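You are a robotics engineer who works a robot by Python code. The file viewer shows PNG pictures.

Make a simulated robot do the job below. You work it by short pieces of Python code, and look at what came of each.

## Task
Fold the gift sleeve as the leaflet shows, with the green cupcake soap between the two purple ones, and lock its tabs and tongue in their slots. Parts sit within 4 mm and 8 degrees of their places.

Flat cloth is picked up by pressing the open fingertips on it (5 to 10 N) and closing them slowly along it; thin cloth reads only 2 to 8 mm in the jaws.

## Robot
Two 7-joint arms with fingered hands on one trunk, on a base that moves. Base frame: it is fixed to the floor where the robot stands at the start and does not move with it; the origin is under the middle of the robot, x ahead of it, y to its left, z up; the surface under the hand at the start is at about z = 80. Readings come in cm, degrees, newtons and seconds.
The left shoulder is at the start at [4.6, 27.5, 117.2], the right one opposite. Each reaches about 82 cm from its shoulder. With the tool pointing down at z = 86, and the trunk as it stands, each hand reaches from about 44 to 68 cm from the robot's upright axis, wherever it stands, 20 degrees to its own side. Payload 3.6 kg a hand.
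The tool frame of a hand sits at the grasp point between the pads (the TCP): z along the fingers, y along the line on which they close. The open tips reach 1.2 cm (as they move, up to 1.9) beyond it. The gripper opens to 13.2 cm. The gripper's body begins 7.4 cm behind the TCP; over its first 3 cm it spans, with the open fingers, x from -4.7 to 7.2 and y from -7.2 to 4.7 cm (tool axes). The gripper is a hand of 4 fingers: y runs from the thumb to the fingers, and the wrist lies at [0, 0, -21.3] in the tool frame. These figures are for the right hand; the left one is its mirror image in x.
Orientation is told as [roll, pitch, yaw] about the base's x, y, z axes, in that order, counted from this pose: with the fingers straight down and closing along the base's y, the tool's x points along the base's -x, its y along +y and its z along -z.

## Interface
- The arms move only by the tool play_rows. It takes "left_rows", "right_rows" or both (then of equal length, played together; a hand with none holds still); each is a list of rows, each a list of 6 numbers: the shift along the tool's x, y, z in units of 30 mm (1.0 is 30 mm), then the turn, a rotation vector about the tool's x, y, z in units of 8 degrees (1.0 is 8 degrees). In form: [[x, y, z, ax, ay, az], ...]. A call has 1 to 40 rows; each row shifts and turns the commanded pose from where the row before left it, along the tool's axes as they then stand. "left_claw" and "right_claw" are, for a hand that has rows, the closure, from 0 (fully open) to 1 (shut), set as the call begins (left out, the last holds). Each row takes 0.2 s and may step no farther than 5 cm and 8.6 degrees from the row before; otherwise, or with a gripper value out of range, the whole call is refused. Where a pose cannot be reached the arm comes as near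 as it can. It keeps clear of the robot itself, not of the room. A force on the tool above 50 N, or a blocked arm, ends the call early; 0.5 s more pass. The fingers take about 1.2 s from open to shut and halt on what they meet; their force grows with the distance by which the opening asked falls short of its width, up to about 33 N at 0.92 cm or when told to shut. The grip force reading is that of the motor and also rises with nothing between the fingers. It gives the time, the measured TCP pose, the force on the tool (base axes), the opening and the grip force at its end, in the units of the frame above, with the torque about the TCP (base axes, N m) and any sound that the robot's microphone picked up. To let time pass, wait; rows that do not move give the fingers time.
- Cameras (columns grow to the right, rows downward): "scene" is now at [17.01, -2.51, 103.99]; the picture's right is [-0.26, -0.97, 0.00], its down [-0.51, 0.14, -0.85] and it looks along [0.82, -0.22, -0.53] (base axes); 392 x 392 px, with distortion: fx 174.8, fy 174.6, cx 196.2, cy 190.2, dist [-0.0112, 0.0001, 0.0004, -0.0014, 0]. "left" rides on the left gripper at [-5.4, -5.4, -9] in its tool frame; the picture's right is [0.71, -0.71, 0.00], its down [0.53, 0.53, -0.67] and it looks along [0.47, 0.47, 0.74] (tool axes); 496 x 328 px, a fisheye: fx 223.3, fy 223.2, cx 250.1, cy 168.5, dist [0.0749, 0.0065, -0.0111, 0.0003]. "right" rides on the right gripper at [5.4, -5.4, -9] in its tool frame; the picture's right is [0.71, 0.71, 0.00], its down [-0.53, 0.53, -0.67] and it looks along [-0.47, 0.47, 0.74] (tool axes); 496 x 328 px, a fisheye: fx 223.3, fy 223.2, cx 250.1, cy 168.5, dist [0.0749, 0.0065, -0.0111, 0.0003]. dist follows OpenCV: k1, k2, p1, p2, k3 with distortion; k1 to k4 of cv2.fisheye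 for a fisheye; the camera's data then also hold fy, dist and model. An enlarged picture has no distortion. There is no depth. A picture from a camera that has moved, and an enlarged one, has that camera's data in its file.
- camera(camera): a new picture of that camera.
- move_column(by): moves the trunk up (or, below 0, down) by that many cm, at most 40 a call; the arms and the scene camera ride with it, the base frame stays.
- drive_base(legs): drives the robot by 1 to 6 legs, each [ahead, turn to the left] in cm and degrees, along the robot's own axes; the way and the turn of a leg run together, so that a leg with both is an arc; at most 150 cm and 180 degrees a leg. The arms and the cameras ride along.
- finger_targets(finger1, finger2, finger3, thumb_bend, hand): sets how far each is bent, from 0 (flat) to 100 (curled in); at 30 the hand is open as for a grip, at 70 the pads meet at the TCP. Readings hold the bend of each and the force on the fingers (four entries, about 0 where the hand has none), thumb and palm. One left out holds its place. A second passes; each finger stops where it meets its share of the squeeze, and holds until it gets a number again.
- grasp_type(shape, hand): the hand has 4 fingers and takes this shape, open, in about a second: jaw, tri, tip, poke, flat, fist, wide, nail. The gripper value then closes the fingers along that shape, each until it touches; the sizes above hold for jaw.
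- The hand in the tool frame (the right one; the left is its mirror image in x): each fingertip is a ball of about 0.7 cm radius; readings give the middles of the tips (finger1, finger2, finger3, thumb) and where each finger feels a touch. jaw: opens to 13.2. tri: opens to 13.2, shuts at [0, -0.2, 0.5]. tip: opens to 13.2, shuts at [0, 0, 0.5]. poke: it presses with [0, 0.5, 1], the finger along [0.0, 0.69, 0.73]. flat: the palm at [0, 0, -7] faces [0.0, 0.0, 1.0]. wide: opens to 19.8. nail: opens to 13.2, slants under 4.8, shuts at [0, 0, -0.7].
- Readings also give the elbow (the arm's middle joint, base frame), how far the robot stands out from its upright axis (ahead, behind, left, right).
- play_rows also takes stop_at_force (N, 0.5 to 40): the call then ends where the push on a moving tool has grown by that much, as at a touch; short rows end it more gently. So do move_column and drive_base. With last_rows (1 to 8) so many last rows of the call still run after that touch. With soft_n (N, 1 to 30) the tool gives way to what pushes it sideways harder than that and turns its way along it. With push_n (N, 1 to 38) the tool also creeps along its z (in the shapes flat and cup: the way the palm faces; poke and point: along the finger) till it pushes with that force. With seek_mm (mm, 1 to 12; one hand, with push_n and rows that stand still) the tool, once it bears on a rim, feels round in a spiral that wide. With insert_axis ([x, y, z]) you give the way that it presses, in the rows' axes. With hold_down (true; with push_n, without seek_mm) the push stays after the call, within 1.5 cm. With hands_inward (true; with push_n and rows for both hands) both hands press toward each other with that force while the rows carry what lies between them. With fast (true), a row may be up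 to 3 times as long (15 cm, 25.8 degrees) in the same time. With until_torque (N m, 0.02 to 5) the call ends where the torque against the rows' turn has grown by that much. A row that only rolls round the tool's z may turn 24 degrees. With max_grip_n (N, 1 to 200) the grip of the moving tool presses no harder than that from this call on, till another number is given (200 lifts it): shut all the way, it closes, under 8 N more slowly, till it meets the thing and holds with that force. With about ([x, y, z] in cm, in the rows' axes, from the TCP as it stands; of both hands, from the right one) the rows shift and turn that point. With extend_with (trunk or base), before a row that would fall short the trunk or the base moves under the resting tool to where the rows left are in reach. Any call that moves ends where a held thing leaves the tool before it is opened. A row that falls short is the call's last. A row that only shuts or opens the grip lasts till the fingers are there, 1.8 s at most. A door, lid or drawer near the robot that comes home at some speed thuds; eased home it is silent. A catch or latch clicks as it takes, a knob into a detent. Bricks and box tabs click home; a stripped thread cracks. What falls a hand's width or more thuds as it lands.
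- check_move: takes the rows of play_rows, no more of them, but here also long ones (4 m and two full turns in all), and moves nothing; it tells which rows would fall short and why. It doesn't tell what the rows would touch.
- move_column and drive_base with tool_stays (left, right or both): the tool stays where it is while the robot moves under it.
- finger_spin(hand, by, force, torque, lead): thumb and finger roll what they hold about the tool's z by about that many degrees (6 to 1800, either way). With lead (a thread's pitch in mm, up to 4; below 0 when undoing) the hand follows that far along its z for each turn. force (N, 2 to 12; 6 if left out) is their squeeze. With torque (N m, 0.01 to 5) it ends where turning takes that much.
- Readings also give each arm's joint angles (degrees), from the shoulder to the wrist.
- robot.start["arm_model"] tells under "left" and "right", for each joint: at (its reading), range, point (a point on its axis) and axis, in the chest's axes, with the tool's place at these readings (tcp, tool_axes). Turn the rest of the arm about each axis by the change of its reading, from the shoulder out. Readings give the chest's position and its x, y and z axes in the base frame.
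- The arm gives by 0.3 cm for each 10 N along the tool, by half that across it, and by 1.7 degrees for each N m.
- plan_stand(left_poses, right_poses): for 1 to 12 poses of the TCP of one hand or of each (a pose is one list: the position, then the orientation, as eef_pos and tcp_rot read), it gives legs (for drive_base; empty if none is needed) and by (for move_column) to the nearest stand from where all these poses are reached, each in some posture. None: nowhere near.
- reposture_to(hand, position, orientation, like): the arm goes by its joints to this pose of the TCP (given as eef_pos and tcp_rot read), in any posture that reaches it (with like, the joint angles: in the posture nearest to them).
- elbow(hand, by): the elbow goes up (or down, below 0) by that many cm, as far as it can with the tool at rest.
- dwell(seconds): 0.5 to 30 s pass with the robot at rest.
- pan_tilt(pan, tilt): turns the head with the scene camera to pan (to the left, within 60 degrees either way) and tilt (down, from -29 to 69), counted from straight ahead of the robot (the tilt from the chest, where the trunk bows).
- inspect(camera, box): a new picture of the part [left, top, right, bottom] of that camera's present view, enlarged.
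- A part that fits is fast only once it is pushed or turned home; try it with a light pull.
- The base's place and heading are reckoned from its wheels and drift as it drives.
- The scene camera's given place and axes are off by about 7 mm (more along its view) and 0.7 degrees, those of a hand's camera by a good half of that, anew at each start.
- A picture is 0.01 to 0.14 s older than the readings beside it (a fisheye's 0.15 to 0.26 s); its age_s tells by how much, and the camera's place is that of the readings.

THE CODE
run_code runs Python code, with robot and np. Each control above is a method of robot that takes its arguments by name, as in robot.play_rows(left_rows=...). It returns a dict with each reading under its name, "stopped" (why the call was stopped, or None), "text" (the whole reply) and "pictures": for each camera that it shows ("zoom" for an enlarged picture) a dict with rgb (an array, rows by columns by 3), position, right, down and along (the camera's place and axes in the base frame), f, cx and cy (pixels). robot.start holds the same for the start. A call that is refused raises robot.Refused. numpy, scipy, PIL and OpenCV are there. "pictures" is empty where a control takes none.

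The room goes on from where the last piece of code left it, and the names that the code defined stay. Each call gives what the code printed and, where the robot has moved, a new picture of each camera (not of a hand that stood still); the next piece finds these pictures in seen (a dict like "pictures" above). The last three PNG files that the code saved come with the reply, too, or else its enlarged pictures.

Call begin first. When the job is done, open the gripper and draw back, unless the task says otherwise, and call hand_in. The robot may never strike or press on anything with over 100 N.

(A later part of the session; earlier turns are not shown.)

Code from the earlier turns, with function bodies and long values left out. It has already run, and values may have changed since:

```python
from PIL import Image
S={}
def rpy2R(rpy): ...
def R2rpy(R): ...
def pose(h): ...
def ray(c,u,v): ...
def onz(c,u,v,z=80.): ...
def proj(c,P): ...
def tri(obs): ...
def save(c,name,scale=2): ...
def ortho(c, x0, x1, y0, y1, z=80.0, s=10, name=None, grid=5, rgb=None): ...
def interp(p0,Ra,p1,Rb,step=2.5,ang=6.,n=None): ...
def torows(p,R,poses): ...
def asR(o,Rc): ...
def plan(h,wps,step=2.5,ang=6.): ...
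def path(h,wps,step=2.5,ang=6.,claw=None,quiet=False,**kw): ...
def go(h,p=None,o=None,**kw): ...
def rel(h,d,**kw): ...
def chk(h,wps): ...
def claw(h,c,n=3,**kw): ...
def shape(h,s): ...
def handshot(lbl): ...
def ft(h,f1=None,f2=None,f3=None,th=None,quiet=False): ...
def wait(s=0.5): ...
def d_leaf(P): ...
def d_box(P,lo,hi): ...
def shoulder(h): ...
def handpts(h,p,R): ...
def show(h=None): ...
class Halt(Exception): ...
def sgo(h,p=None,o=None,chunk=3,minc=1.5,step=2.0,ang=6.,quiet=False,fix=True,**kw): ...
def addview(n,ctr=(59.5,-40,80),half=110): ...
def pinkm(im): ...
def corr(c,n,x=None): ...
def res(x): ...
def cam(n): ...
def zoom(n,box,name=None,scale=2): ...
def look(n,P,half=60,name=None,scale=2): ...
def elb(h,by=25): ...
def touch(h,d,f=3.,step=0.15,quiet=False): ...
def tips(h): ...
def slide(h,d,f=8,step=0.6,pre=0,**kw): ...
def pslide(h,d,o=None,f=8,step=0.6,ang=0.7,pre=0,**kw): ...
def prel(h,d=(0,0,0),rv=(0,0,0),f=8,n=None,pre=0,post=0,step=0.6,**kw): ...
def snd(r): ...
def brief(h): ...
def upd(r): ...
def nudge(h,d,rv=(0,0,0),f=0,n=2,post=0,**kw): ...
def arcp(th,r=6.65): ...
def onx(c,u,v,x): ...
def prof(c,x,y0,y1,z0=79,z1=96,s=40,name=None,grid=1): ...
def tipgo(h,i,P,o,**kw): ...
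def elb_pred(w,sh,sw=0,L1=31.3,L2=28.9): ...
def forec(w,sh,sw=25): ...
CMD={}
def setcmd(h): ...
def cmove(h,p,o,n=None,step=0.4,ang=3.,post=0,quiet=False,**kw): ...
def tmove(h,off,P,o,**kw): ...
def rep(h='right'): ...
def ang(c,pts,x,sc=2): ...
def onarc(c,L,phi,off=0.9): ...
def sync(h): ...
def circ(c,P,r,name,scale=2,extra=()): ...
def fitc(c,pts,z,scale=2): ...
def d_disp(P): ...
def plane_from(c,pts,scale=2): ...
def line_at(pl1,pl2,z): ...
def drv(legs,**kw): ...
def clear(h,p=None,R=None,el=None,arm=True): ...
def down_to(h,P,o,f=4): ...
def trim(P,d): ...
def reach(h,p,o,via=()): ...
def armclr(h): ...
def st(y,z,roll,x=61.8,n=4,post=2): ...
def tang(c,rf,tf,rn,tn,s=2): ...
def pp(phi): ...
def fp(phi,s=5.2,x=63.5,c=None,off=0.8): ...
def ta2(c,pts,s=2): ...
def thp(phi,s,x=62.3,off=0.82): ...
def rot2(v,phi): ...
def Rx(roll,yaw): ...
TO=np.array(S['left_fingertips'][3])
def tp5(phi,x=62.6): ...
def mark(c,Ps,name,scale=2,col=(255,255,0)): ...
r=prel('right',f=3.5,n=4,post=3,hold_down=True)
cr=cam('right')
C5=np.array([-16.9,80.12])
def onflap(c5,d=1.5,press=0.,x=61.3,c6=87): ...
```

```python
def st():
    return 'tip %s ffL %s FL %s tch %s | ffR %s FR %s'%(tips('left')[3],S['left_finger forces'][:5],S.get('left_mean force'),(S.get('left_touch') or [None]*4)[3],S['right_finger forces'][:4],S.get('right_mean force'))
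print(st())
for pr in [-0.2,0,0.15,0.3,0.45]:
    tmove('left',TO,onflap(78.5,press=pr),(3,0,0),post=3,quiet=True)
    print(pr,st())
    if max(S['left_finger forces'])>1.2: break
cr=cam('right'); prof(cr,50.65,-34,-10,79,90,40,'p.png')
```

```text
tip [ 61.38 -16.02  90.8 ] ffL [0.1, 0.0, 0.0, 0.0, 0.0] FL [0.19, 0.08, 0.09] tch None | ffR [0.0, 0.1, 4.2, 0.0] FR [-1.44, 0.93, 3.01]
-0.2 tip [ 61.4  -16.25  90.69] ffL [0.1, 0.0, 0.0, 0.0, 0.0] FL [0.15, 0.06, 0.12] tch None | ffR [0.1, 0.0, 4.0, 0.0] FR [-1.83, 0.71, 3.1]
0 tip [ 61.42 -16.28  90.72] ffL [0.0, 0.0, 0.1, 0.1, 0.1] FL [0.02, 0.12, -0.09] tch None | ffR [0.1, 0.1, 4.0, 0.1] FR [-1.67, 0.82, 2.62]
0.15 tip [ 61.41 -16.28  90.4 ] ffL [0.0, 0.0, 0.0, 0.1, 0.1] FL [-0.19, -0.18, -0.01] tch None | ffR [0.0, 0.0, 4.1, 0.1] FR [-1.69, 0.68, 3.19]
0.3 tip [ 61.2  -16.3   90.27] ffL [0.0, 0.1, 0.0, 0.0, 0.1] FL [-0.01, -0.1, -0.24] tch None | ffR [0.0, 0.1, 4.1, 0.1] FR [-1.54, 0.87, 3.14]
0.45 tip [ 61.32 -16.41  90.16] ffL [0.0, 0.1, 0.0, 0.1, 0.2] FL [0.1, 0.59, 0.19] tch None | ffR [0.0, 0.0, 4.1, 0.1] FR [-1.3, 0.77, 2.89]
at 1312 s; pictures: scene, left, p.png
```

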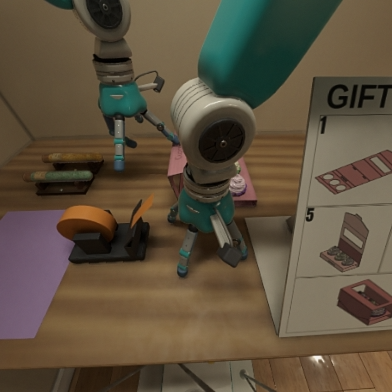

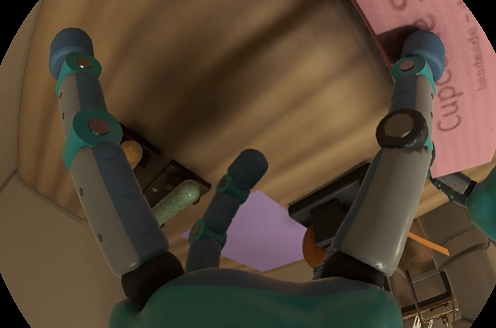

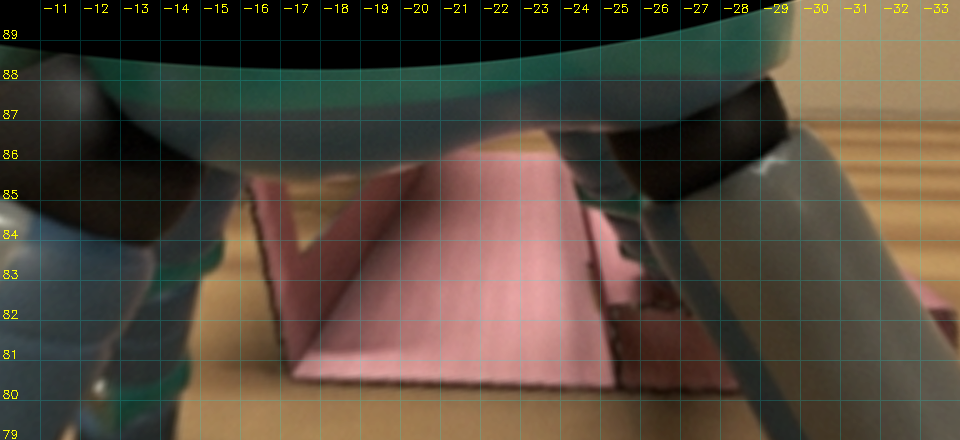

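```python
show('right'); print(tips('right'),S['right_bend'])
for pr in [0.6,0.75,0.9]:
    tmove('left',TO,onflap(78.5,press=pr),(3,0,0),post=3,quiet=True)
    print(pr,st())
    if max(S['left_finger forces'])>0.9: break
cl=cam('left'); z=look('left',tips('left')[3],70,'z.png')
```

```text
right pos [43.37, -21.43, 81.35] rot [0.1, -0.7, -32.8] F [-1.1, 0.8, 3.9] w 8.77 ff [0.0, 0.0, 4.1, 0.1, 0.1, 0.0] elb [43.07, -35.68, 127.84] clr (0.6, 'fore-leaf')
[[ 37.22 -17.44  80.78]
 [ 47.31 -15.32  80.85]
 [ 51.77 -26.87  82.78]
 [ 39.39 -27.58  80.85]] [30.0, 30.0, 0.0, 25.0]
0.6 tip [ 61.41 -16.63  90.24] ffL [0.1, 0.0, 0.0, 0.0, 0.6] FL [0.12, 0.21, 0.36] tch [0.07, -9.88, -0.42] | ffR [0.0, 0.0, 4.0, 0.1] FR [-1.26, 0.98, 3.34]
0.75 tip [ 61.4  -16.15  89.75] ffL [0.0, 0.0, 0.0, 0.0, 0.6] FL [-0.04, 0.32, 0.97] tch [0.03, -9.28, 0.02] | ffR [0.0, 0.1, 4.1, 0.1] FR [-1.43, 0.66, 2.87]
0.9 tip [ 61.3  -16.25  89.66] ffL [0.0, 0.1, 0.0, 0.0, 0.6] FL [0.25, -0.01, 0.92] tch [-0.04, -9.31, -0.1] | ffR [0.0, 0.0, 4.1, 0.0] FR [-1.59, 0.62, 3.05]
at 1316 s; pictures: scene, left, z.png
```

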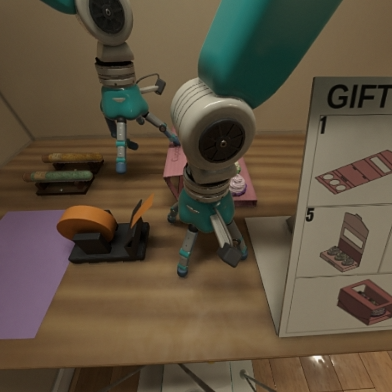

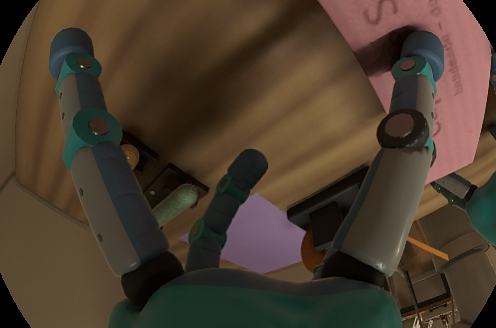

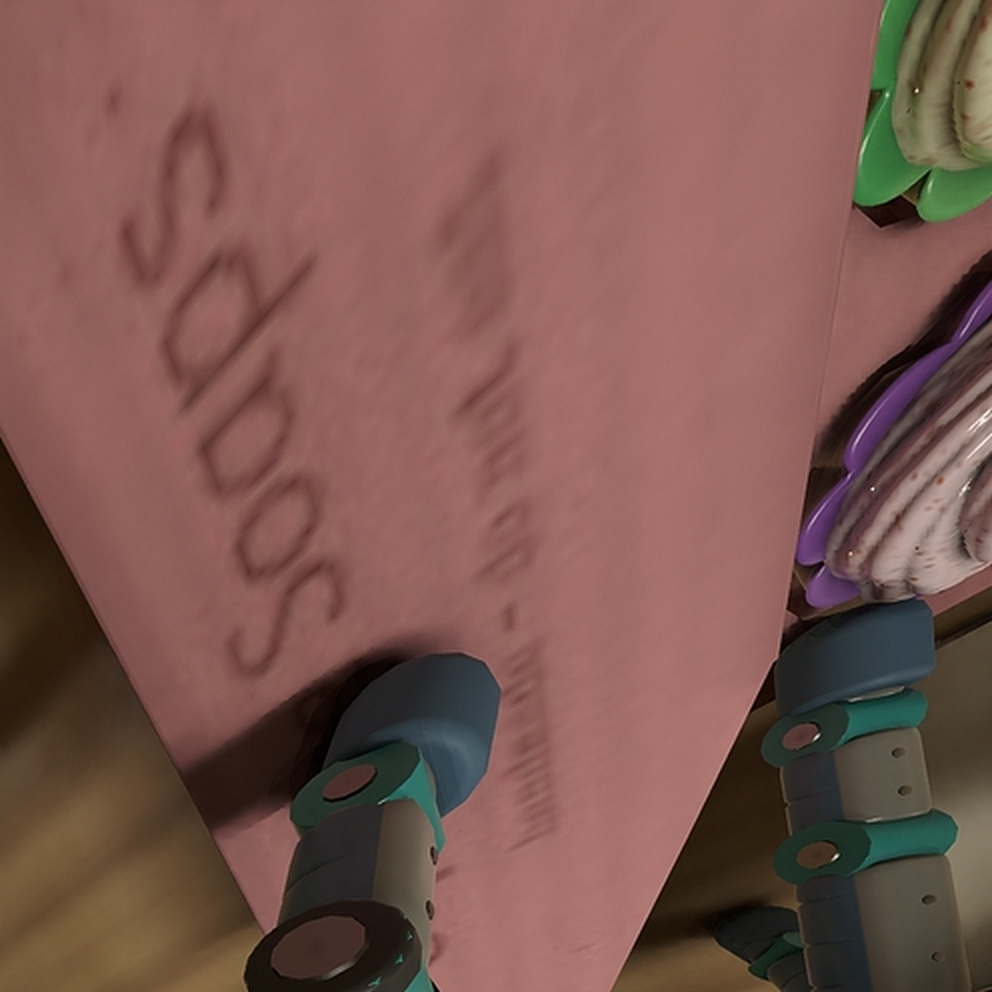

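```python
cr=cam('right'); prof(cr,50.8,-34,-10,79,90,40,'p.png')
z=look('right',(51.5,-26,82.5),45)
mark(z,[(50.7,-24.8,82.3),(50.7,-24.1,80.1),(50.7,-24.8,80.1),tips('right')[2]]+[(54.4+3*np.cos(a),-28.6+3*np.sin(a),82.75) for a in np.linspace(0,6.28,24)],'z.png',2)
z=look('scene',(55,-22,85),60,'z2.png')
```

```text
at 1316 s; pictures: p.png, z.png, z2.png
```

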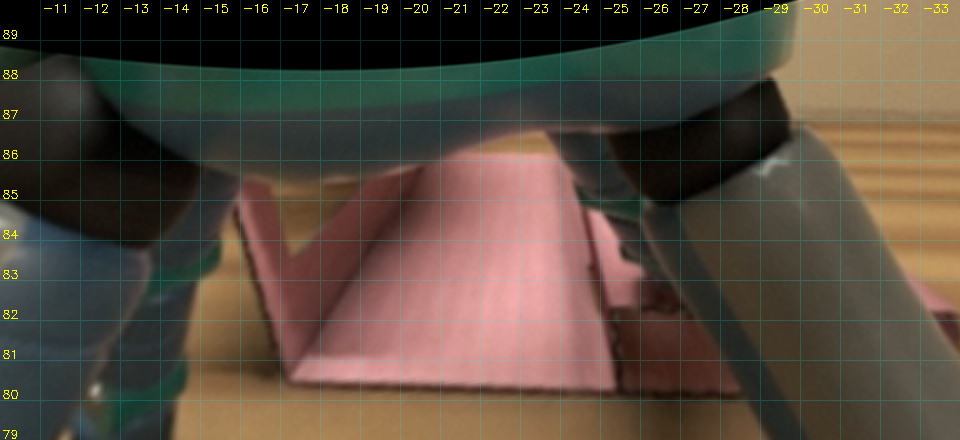

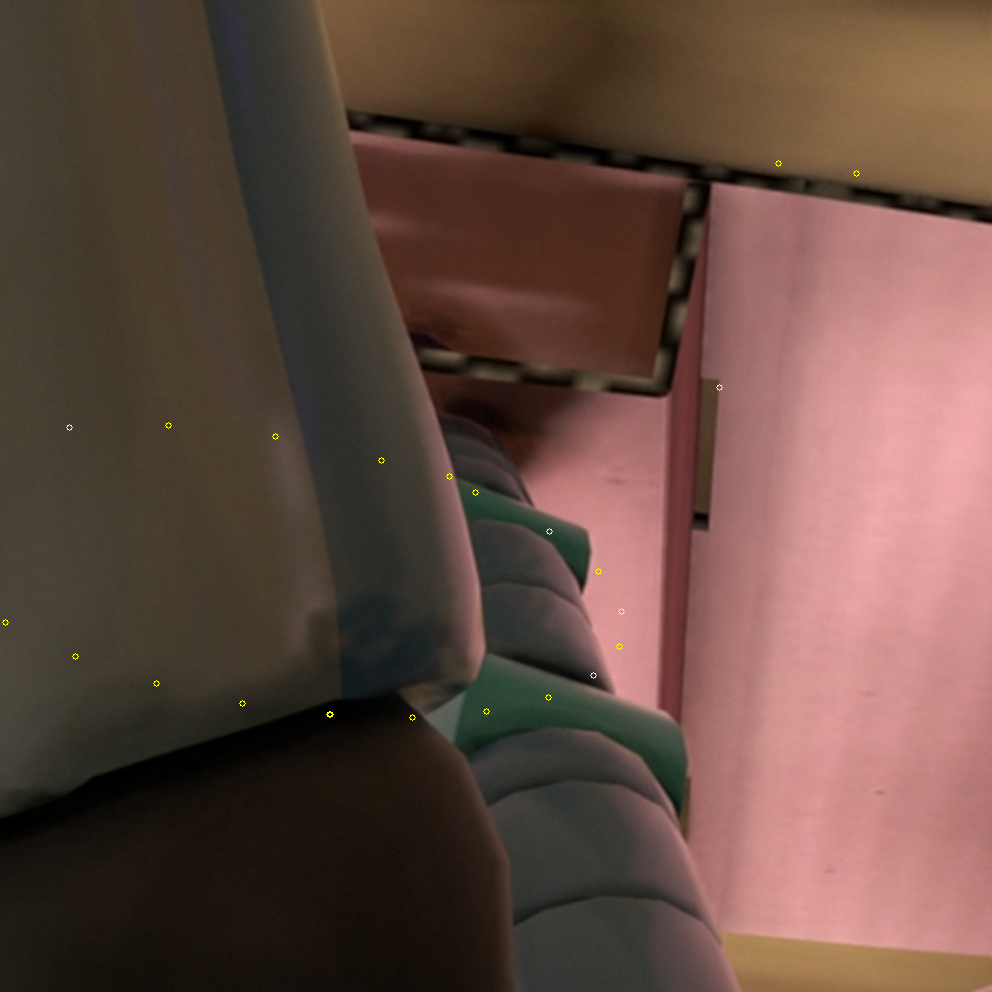

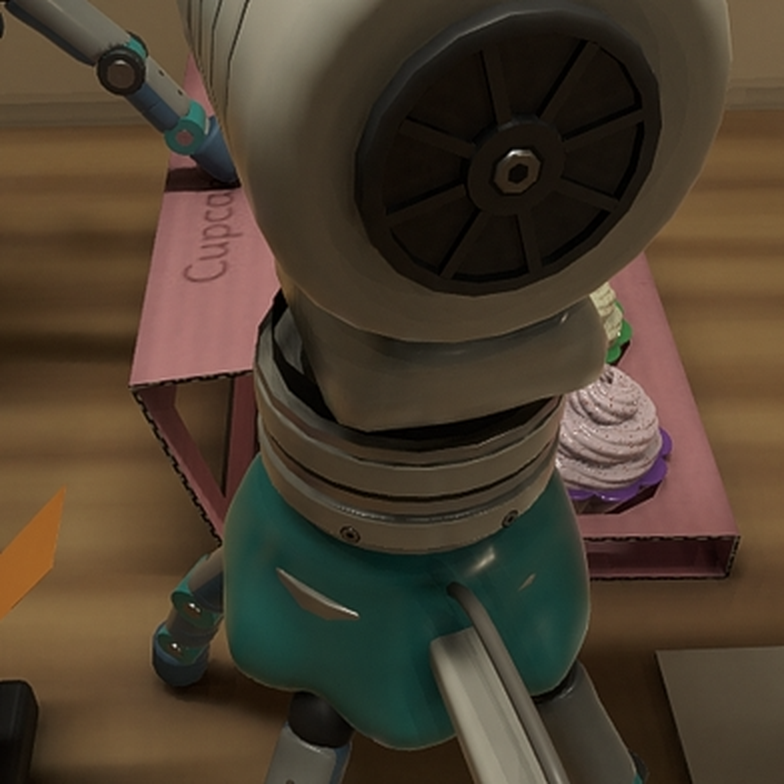

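```python
C5=np.array([-17.0,80.12]); C4=np.array([-24.4,80.12])
t0=CMD['left'][0]+CMD['left'][1]@TO; v=t0[1:]-C5; v*= (np.linalg.norm(v)-0.15)/np.linalg.norm(v)
for a in [0,-4,-8,-12,-15]:
    q=C5+rot2(v,a); tmove('left',TO,(61.3,q[0],q[1]),(3,0,0),post=1,quiet=True,step=0.3); print(a,st())
cr=cam('right'); prof(cr,50.85,-34,-10,79,90,40,'p.png')
cs=look('scene',(55,-18,86),60); prof(cs,50.85,-24,-6,80,93,50,'p2.png')
```

```text
0 tip [ 61.23 -16.31  89.57] ffL [0.0, 0.0, 0.0, 0.0, 0.7] FL [0.25, -0.01, 0.92] tch [0.05, -9.57, -0.2] | ffR [0.1, 0.1, 4.1, 0.0] FR [-1.59, 0.62, 3.05]
-4 tip [ 61.27 -15.58  89.22] ffL [0.0, 0.0, 0.0, 0.0, 1.9] FL [0.25, -0.01, 0.92] tch [0.01, -9.23, -0.03] | ffR [0.0, 0.0, 3.9, 0.0] FR [-1.59, 0.62, 3.05]
-8 tip [ 61.24 -15.14  89.49] ffL [0.0, 0.0, 0.0, 0.0, 1.4] FL [0.25, -0.01, 0.92] tch [0.08, -9.51, -0.22] | ffR [0.0, 0.0, 3.8, 0.0] FR [-1.59, 0.62, 3.05]
-12 tip [ 61.26 -14.74  89.52] ffL [0.1, 0.1, 0.0, 0.0, 1.4] FL [0.25, -0.01, 0.92] tch [0.05, -9.87, -0.49] | ffR [0.0, 0.0, 3.9, 0.1] FR [-1.59, 0.62, 3.05]
-15 tip [ 61.38 -14.31  89.64] ffL [0.0, 0.1, 0.0, 0.0, 1.0] FL [0.25, -0.01, 0.92] tch [0.03, -10.12, -0.69] | ffR [0.0, 0.0, 4.0, 0.0] FR [-1.59, 0.62, 3.05]
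at 1322 s; pictures: scene, left, p.png, p2.png
```

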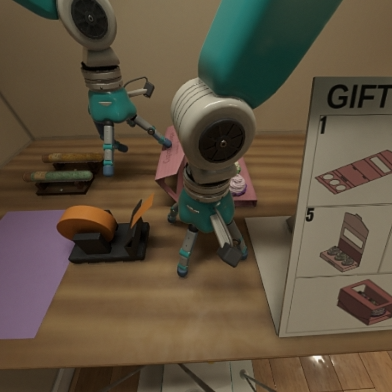

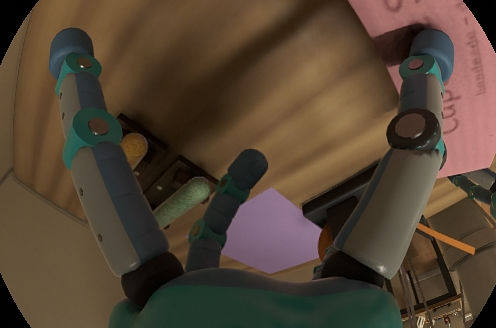

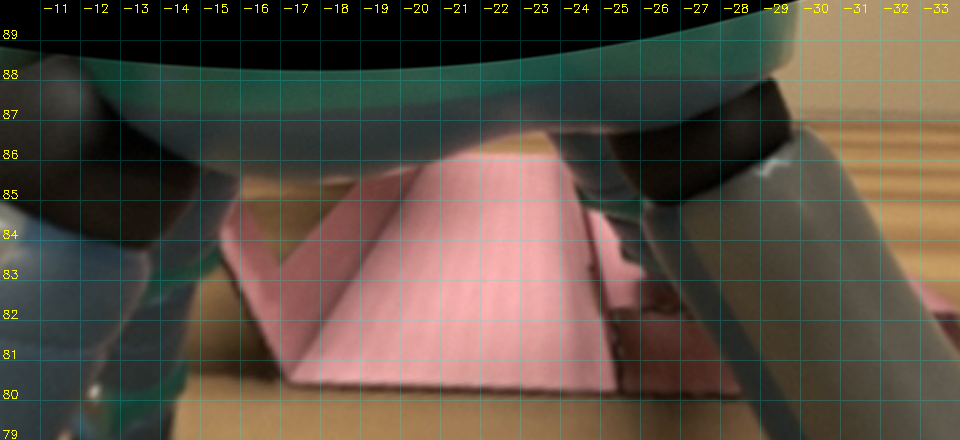

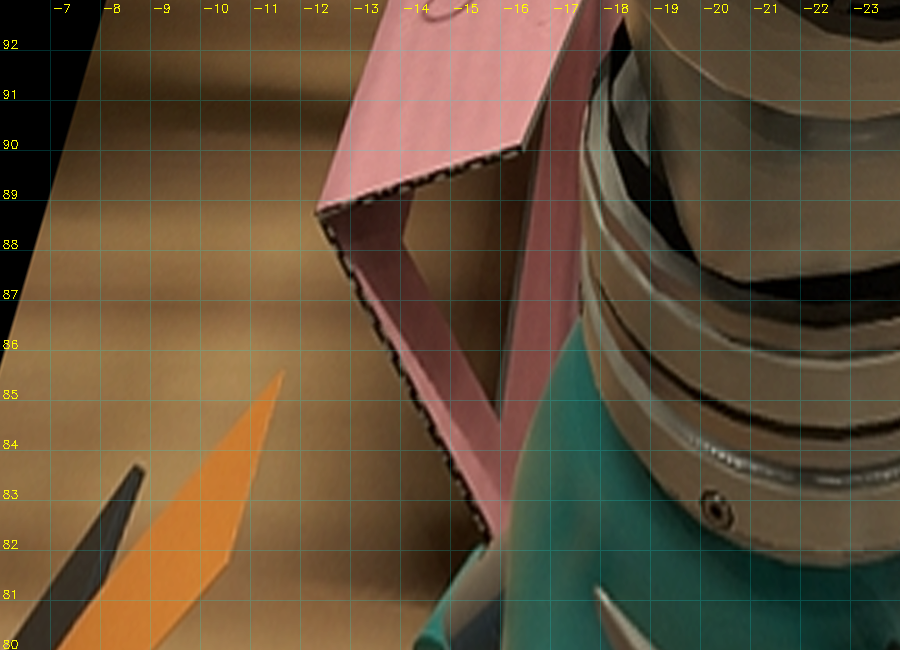

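```python
print(S['left_bend'],S['left_fingertips'][3])
for a in [-19,-22.5]:
    q=C5+rot2(v,a); tmove('left',TO,(61.3,q[0],q[1]),(3,0,0),post=2,quiet=True,step=0.3); print(a,st())
cs=look('scene',(55,-18,86),60); a1=prof(cs,50.85,-20,-8,80,93,40)
for a,k in [(-18,1.02),(-14,1.08),(-12,1.25)]:
    q=C5+rot2(v,a)*k; tmove('left',TO,(61.3,q[0],q[1]),(3,0,0),post=2,quiet=True,step=0.3); print(a,st())
print(S['left_bend'],S['left_fingertips'][3])
cs=look('scene',(55,-18,86),60); a2=prof(cs,50.85,-20,-8,80,93,40)
Image.fromarray(np.hstack([a1,a2])).save('p2.png')
cr=cam('right'); prof(cr,50.85,-34,-10,79,90,40,'p.png')
```

```text
[0.0, 77.0, 0.0, 22.0] [-0.01, -9.81, -1.17]
-19 tip [ 61.23 -13.23  88.95] ffL [0.0, 0.0, 0.0, 0.0, 1.7] FL [-0.14, -0.29, 0.83] tch [0.01, -9.48, -0.21] | ffR [0.0, 0.0, 3.8, 0.1] FR [-1.41, 0.81, 2.99]
-22.5 tip [ 61.17 -12.76  88.85] ffL [0.1, 0.0, 0.0, 0.0, 1.6] FL [0.25, -0.16, 0.87] tch [0.06, -9.7, -0.3] | ffR [0.1, 0.1, 3.8, 0.0] FR [-1.07, 0.75, 3.1]
-18 tip [ 61.26 -13.95  89.39] ffL [0.1, 0.0, 0.0, 0.0, 0.1] FL [-0.28, 0.08, 0.57] tch None | ffR [0.1, 0.0, 4.1, 0.0] FR [-1.14, 0.48, 2.94]
-14 tip [ 61.21 -14.3   89.96] ffL [0.0, 0.1, 0.0, 0.1, 0.0] FL [0.36, 0.14, -0.32] tch None | ffR [0.0, 0.0, 4.0, 0.0] FR [-0.61, 0.68, 2.85]
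-12 tip [ 61.26 -14.18  91.58] ffL [0.0, 0.0, 0.0, 0.0, 0.0] FL [0.27, 0.19, 0.16] tch None | ffR [0.1, 0.0, 3.9, 0.0] FR [-1.4, 0.61, 2.94]
[0.0, 77.0, 0.0, 26.0] [0.04, -9.75, -0.97]
at 1330 s; pictures: scene, left, p2.png, p.png
```

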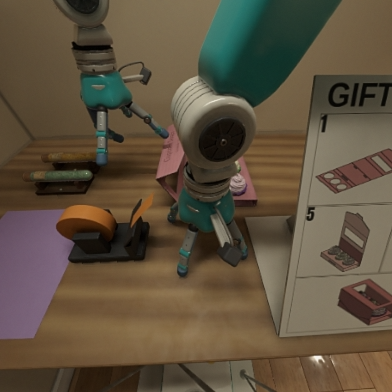

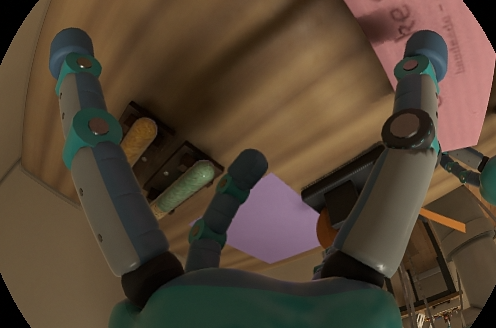

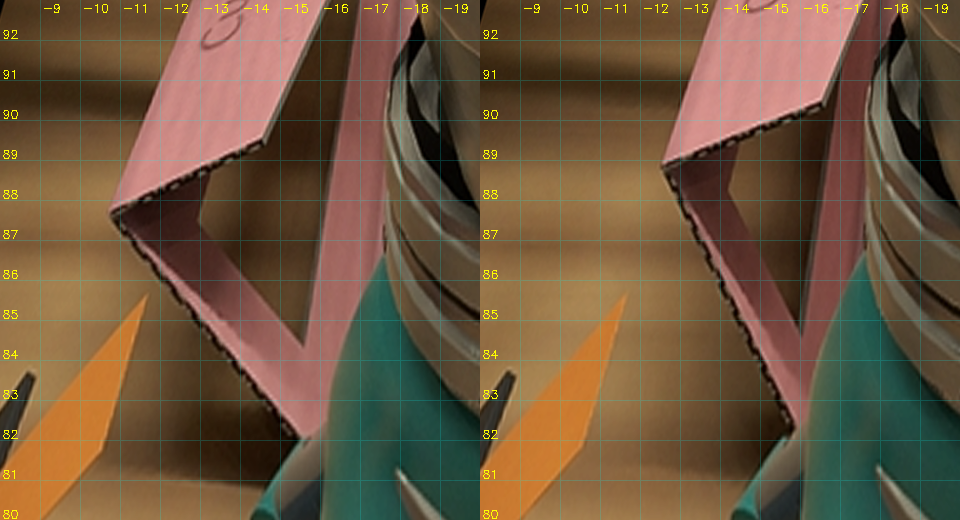

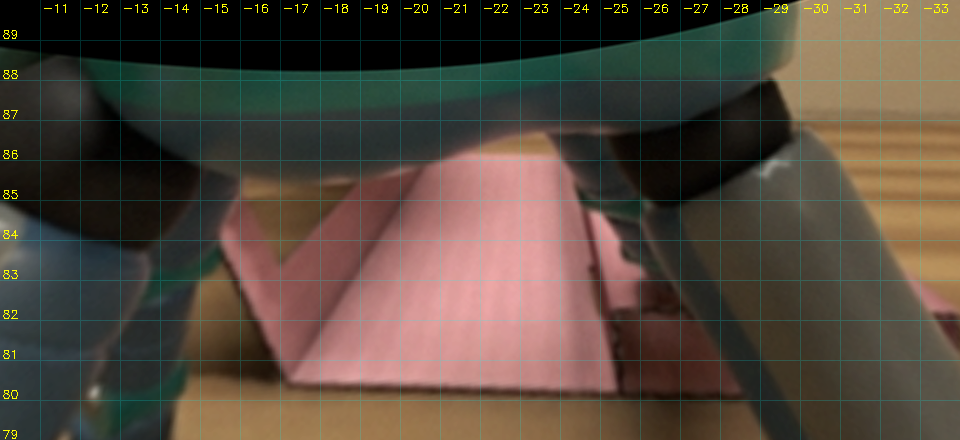

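```python
def dirv(a): return np.array([np.cos(np.radians(a)),np.sin(np.radians(a))])
def hook(phi,c5,roll,d=1.2,gap=0.,x=58.):
    W=C4+rot2(np.array([7.4,0])+rot2([6.85,0],c5),phi)
    q=W+d*dirv(228+roll)-(0.78+gap)*dirv(138+roll); return np.array([x,q[0],q[1]])
def back(phi,s=6.8,x=57.,gap=0.):
    q=C4+rot2([s,-(0.8+gap)],phi); return np.array([x,q[0],q[1]])
YAW=-20
def wp(P,roll): R=Rx(roll,YAW); return (P-R@TO,R)
ws=[wp(np.array([58,-10.5,91.]),-8),wp(hook(0,64.5,-14,d=-2.6,gap=0.35),-14),wp(hook(0,64.5,-14,d=1.2,gap=0.35),-14),wp(hook(30,72,-4),-4),wp(hook(70,72,10),10),wp(back(104),7)]
for p,R in ws:
    print(np.round(p,1),clear('left',p,R,arm=False),np.round(p+R@[9.83,0,-1.1],1),np.round(p+R@[0,0,-21.3],1))
chk('left',ws); print(S['left_fingertips'])
```

```text
[61.3 -1.7 88.9] (4.7, 'hand-disp') [52.1  1.8 89.5] [ 61.3   1.3 110. ]
[61.3 -2.7 83.8] (3.6, 'hand-rack') [52.1  0.8 84. ] [ 61.3   2.4 104.5]
[61.3 -5.9 81.7] (4.6, 'hand-disp') [52.1 -2.3 81.9] [ 61.3  -0.7 102.3]
[ 61.3 -10.8  87.6] (4.6, 'hand-disp') [52.1 -7.4 88.5] [ 61.3  -9.3 108.9]
[ 61.3 -18.2  90.6] (6.9, 'hand-disp') [ 52.1 -15.1  92.2] [ 61.3 -21.9 111.5]
[ 60.3 -16.2  87.1] (4.2, 'hand-disp') [ 51.1 -13.   88.7] [ 60.3 -18.8 108.3]
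9 every row is in reach
left fingertips at the last pose, as now bent (base frame): [[69.5, -19.6, 87.9], [60.2, -16.5, 87.4], [51.0, -13.0, 88.8], [57.0, -25.3, 87.1]]
[[-9.83, -0.05, -1.12], [-0.03, -0.25, -0.29], [9.85, -0.02, -1.17], [0.04, -9.75, -0.97]]
at 1330 s; pictures: scene
```

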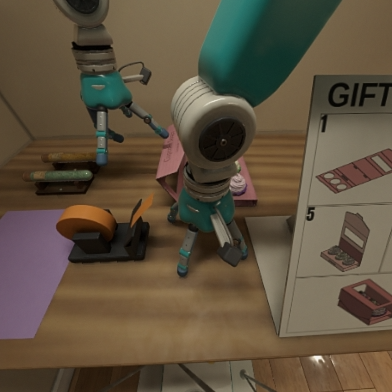

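```python
TO=np.array([0.03,-9.7,-0.93])
tmove('left',TO,(60,-10.3,92),Rx(0,-8),step=0.8,quiet=True)
tmove('left',TO,(58,-10.3,89.5),Rx(-10,YAW),step=0.8,quiet=True); print(st(),clear('left'))
tmove('left',TO,hook(0,64.5,-14,d=-3.2,gap=0.5),Rx(-14,YAW),step=0.6,post=2,quiet=True); print(st(),clear('left'))
tmove('left',TO,hook(0,64.5,-14,d=-0.8,gap=0.45),Rx(-14,YAW),step=0.4,post=3,quiet=True); print(st(),clear('left')); show('left'); print(tips('left'))
cs=look('scene',(56,-14,85),50,'z2.png')
z=look('left',tips('left')[3],70,'z.png')
```

```text
tip [ 57.97 -10.31  89.63] ffL [0.1, 0.0, 0.1, 0.1, 0.1] FL [0.27, 0.19, 0.16] tch None | ffR [0.0, 0.1, 3.6, 0.0] FR [-1.4, 0.61, 2.94] (4.1, 'hand-rack')
tip [ 57.93 -10.79  87.03] ffL [0.1, 0.0, 0.1, 0.0, 0.0] FL [0.16, -0.3, 0.09] tch None | ffR [0.0, 0.1, 3.6, 0.1] FR [-0.85, 0.56, 2.34] (3.1, 'hand-rack')
tip [ 58.09 -12.88  85.72] ffL [0.0, 0.0, 0.0, 0.0, 0.1] FL [0.09, 0.02, -0.37] tch None | ffR [0.0, 0.1, 3.5, 0.0] FR [-0.97, 0.82, 2.78] (4.7, 'hand-rack')
left pos [61.38, -4.21, 82.56] rot [-13.2, -4.5, -19.0] F [-0.4, 0.0, -0.1] w 12.28 ff [0.0, 0.0, 0.0, 0.0, 0.1, 0.0] elb [45.3, 18.58, 120.33] clr (4.7, 'hand-rack')
[[ 70.63  -7.18  84.43]
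 [ 61.33  -4.38  82.9 ]
 [ 52.09  -0.75  82.93]
 [ 58.09 -12.88  85.72]]
at 1337 s; pictures: scene, left, z2.png, z.png
```

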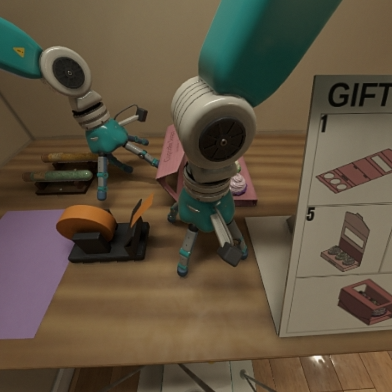

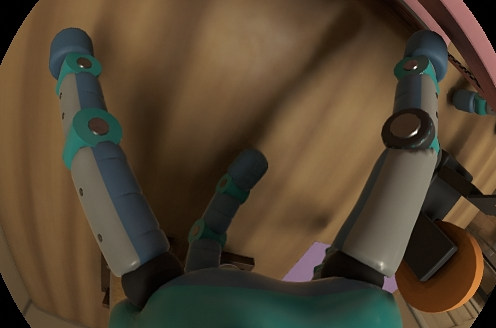

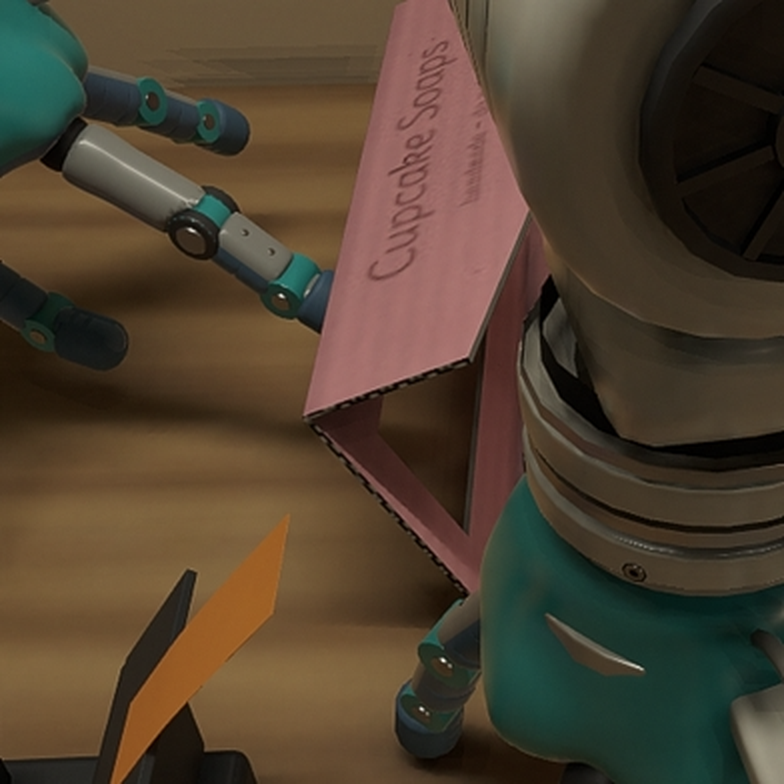

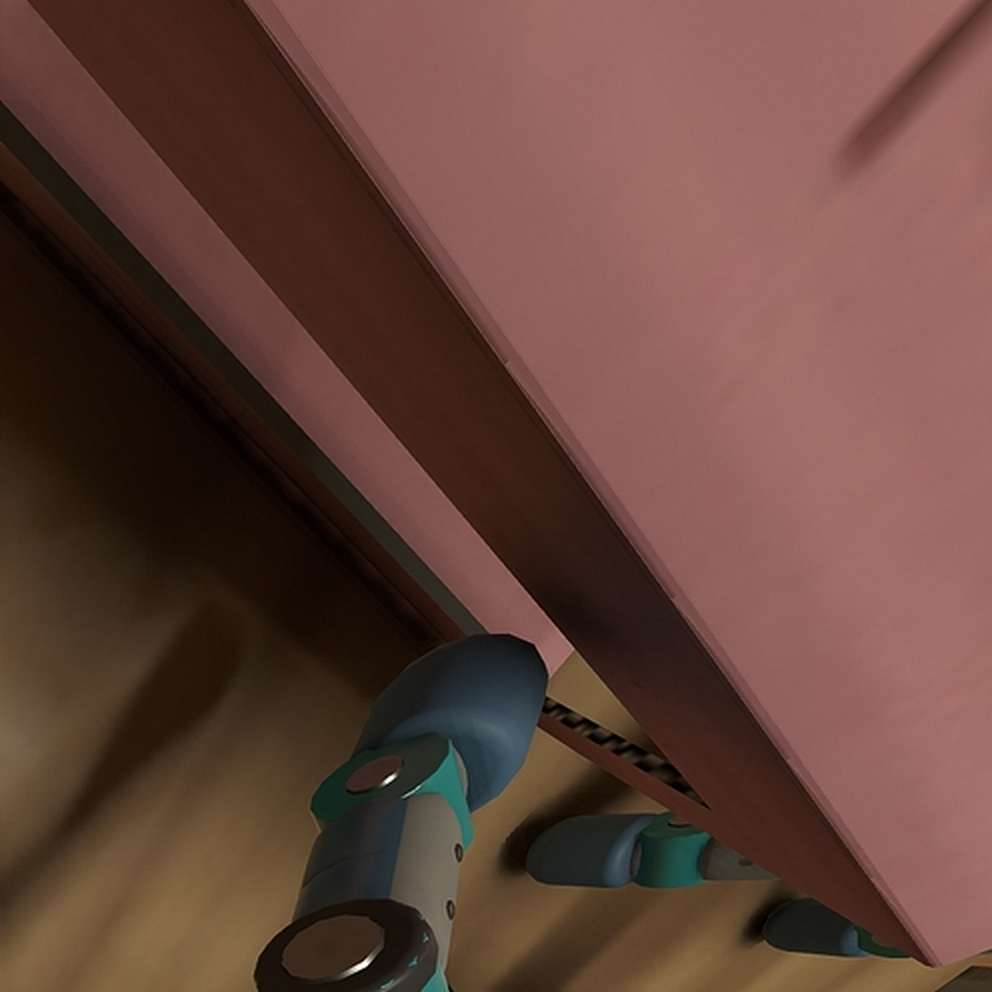

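```python
tmove('left',TO,hook(0,64.5,-14,d=1.2,gap=0.35),Rx(-14,YAW),step=0.3,post=3,quiet=True); print(st()); print(tips('left'))
z=look('left',tips('left')[3],70,'z0.png')
for phi,c5,ro in [(0,65,-14),(4,67,-14),(9,69,-13),(16,70,-11),(25,71,-8)]:
    tmove('left',TO,hook(phi,c5,ro),Rx(ro,YAW),step=0.3,post=1,quiet=True); print(phi,np.round(hook(phi,c5,ro),2),st())
cr=cam('right'); prof(cr,50.85,-34,-10,79,90,40,'p.png')
z=look('left',tips('left')[3],70,'z.png')
```

```text
tip [ 57.98 -14.56  84.84] ffL [0.1, 0.1, 0.0, 0.0, 0.0] FL [0.11, -0.31, 0.03] tch None | ffR [0.1, 0.0, 3.6, 0.1] FR [-0.65, 0.48, 2.82]
[[ 70.54  -8.88  83.58]
 [ 61.24  -6.07  82.02]
 [ 52.02  -2.42  82.01]
 [ 57.98 -14.56  84.84]]
0 [ 58.   -14.66  85.01] tip [ 58.09 -14.79  85.21] ffL [0.1, 0.1, 0.0, 0.0, 0.1] FL [0.11, -0.31, 0.03] tch None | ffR [0.1, 0.1, 3.7, 0.1] FR [-0.65, 0.48, 2.82]
4 [ 58.   -15.35  85.8 ] tip [ 58.14 -15.26  86.06] ffL [0.0, 0.1, 0.1, 0.0, 0.3] FL [0.11, -0.31, 0.03] tch None | ffR [0.0, 0.0, 3.6, 0.0] FR [-0.65, 0.48, 2.82]
9 [ 58.   -16.2   86.65] tip [ 58.15 -15.92  86.58] ffL [0.0, 0.0, 0.0, 0.1, 0.2] FL [0.11, -0.31, 0.03] tch None | ffR [0.0, 0.0, 3.5, 0.0] FR [-0.65, 0.48, 2.82]
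16 [ 58.   -17.3   87.65] tip [ 58.14 -17.08  87.39] ffL [0.0, 0.0, 0.0, 0.0, 0.4] FL [0.11, -0.31, 0.03] tch [-0.19, -9.54, -1.12] | ffR [0.0, 0.0, 3.9, 0.0] FR [-0.65, 0.48, 2.82]
25 [ 58.   -18.83  88.69] tip [ 57.98 -18.8   89.  ] ffL [0.0, 0.1, 0.0, 0.0, 1.6] FL [0.11, -0.31, 0.03] tch [-0.33, -10.14, -1.74] | ffR [0.0, 0.0, 3.7, 0.1] FR [-0.65, 0.48, 2.82]
at 1346 s; pictures: scene, left, z0.png, p.png, z.png
```

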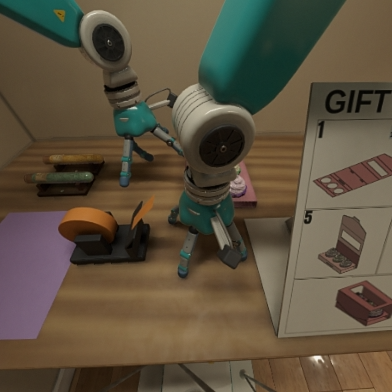

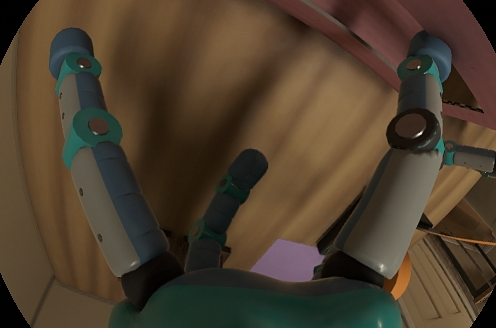

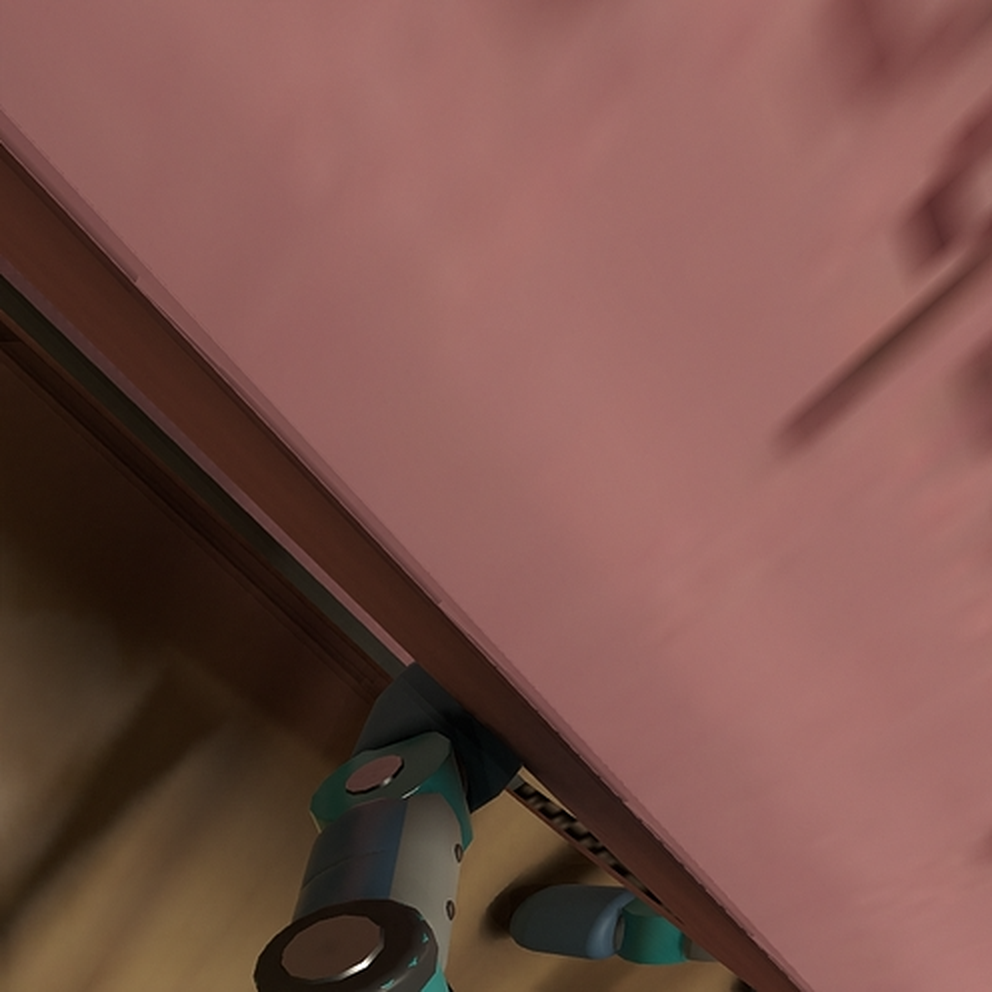

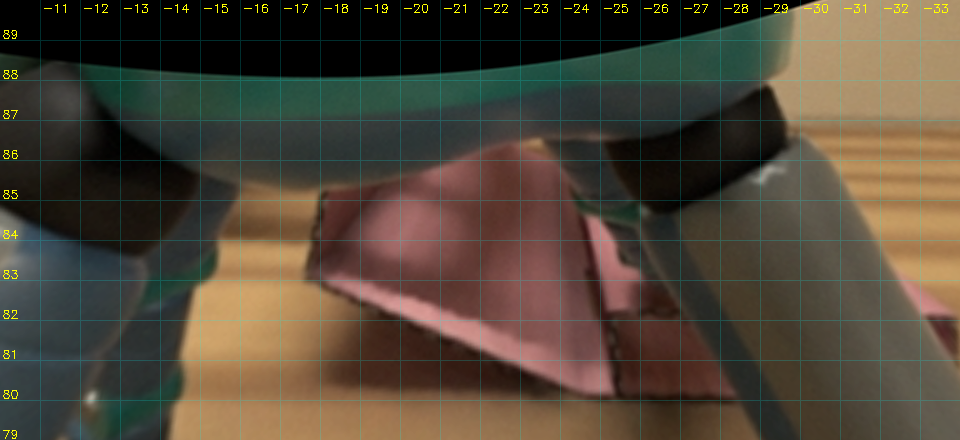

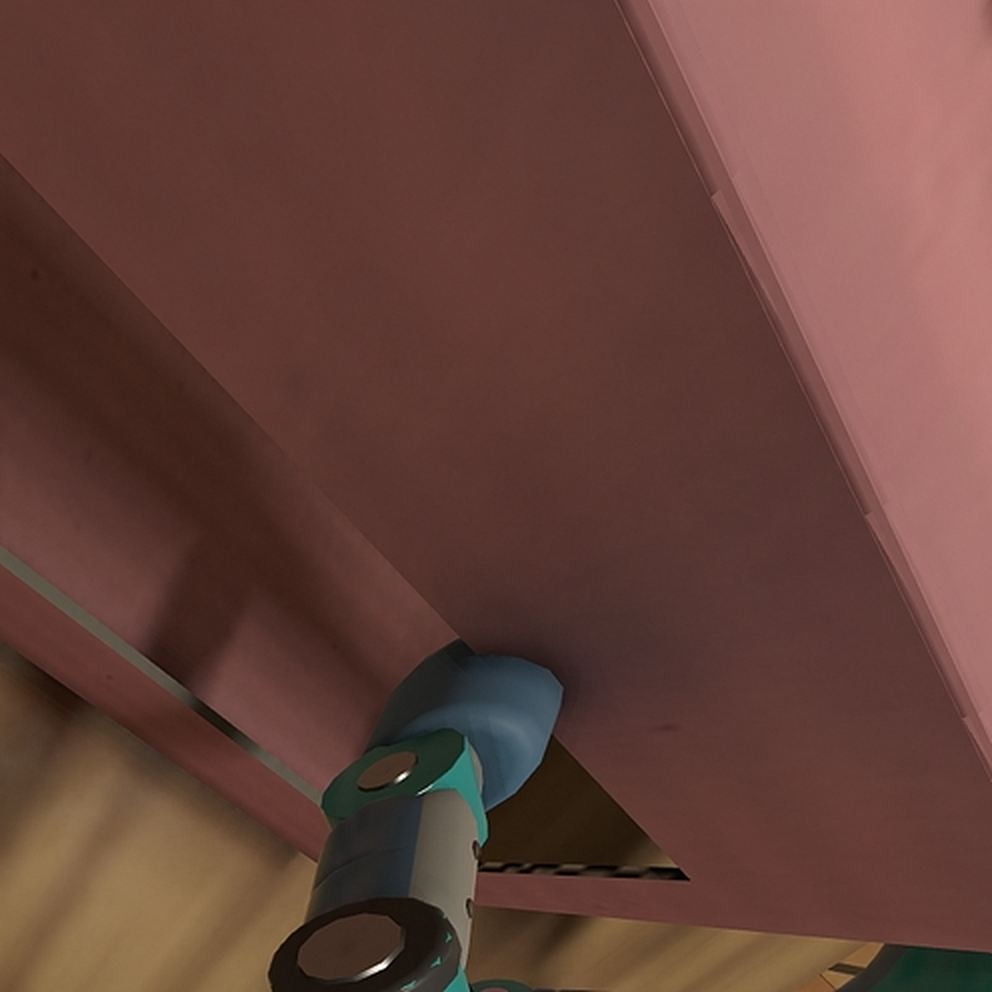

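```python
for phi,c5,ro in [(32,71,-6),(40,70,-3),(48,70,0)]:
    tmove('left',TO,hook(phi,c5,ro),Rx(ro,YAW),step=0.3,post=1,quiet=True); print(phi,np.round(hook(phi,c5,ro),2),st())
cr=cam('right'); prof(cr,50.85,-34,-10,79,90,40,'p.png')
z=look('left',tips('left')[3],70,'z.png')
print(clear('left'),tips('right'))
```

```text
32 [ 58.   -20.04  89.33] tip [ 57.93 -20.25  89.54] ffL [0.1, 0.1, 0.0, 0.1, 1.5] FL [0.11, -0.31, 0.03] tch [-0.31, -10.2, -1.8] | ffR [0.1, 0.1, 3.5, 0.1] FR [-0.65, 0.48, 2.82]
40 [ 58.   -21.37  89.91] tip [ 58.17 -21.11  89.75] ffL [0.0, 0.0, 0.0, 0.0, 0.7] FL [0.11, -0.31, 0.03] tch [-0.24, -9.61, -1.29] | ffR [0.1, 0.1, 3.1, 0.0] FR [-0.65, 0.48, 2.82]
48 [ 58.   -22.89  90.25] tip [ 58.15 -22.75  90.3 ] ffL [0.0, 0.0, 0.0, 0.1, 0.9] FL [0.11, -0.31, 0.03] tch [-0.22, -9.9, -1.67] | ffR [0.1, 0.0, 2.8, 0.0] FR [-0.65, 0.48, 2.82]
(4.9, 'hand-disp') [[ 37.22 -17.37  80.73]
 [ 47.31 -15.25  80.82]
 [ 51.91 -26.88  82.81]
 [ 39.39 -27.51  80.78]]
at 1352 s; pictures: scene, left, p.png, z.png
```

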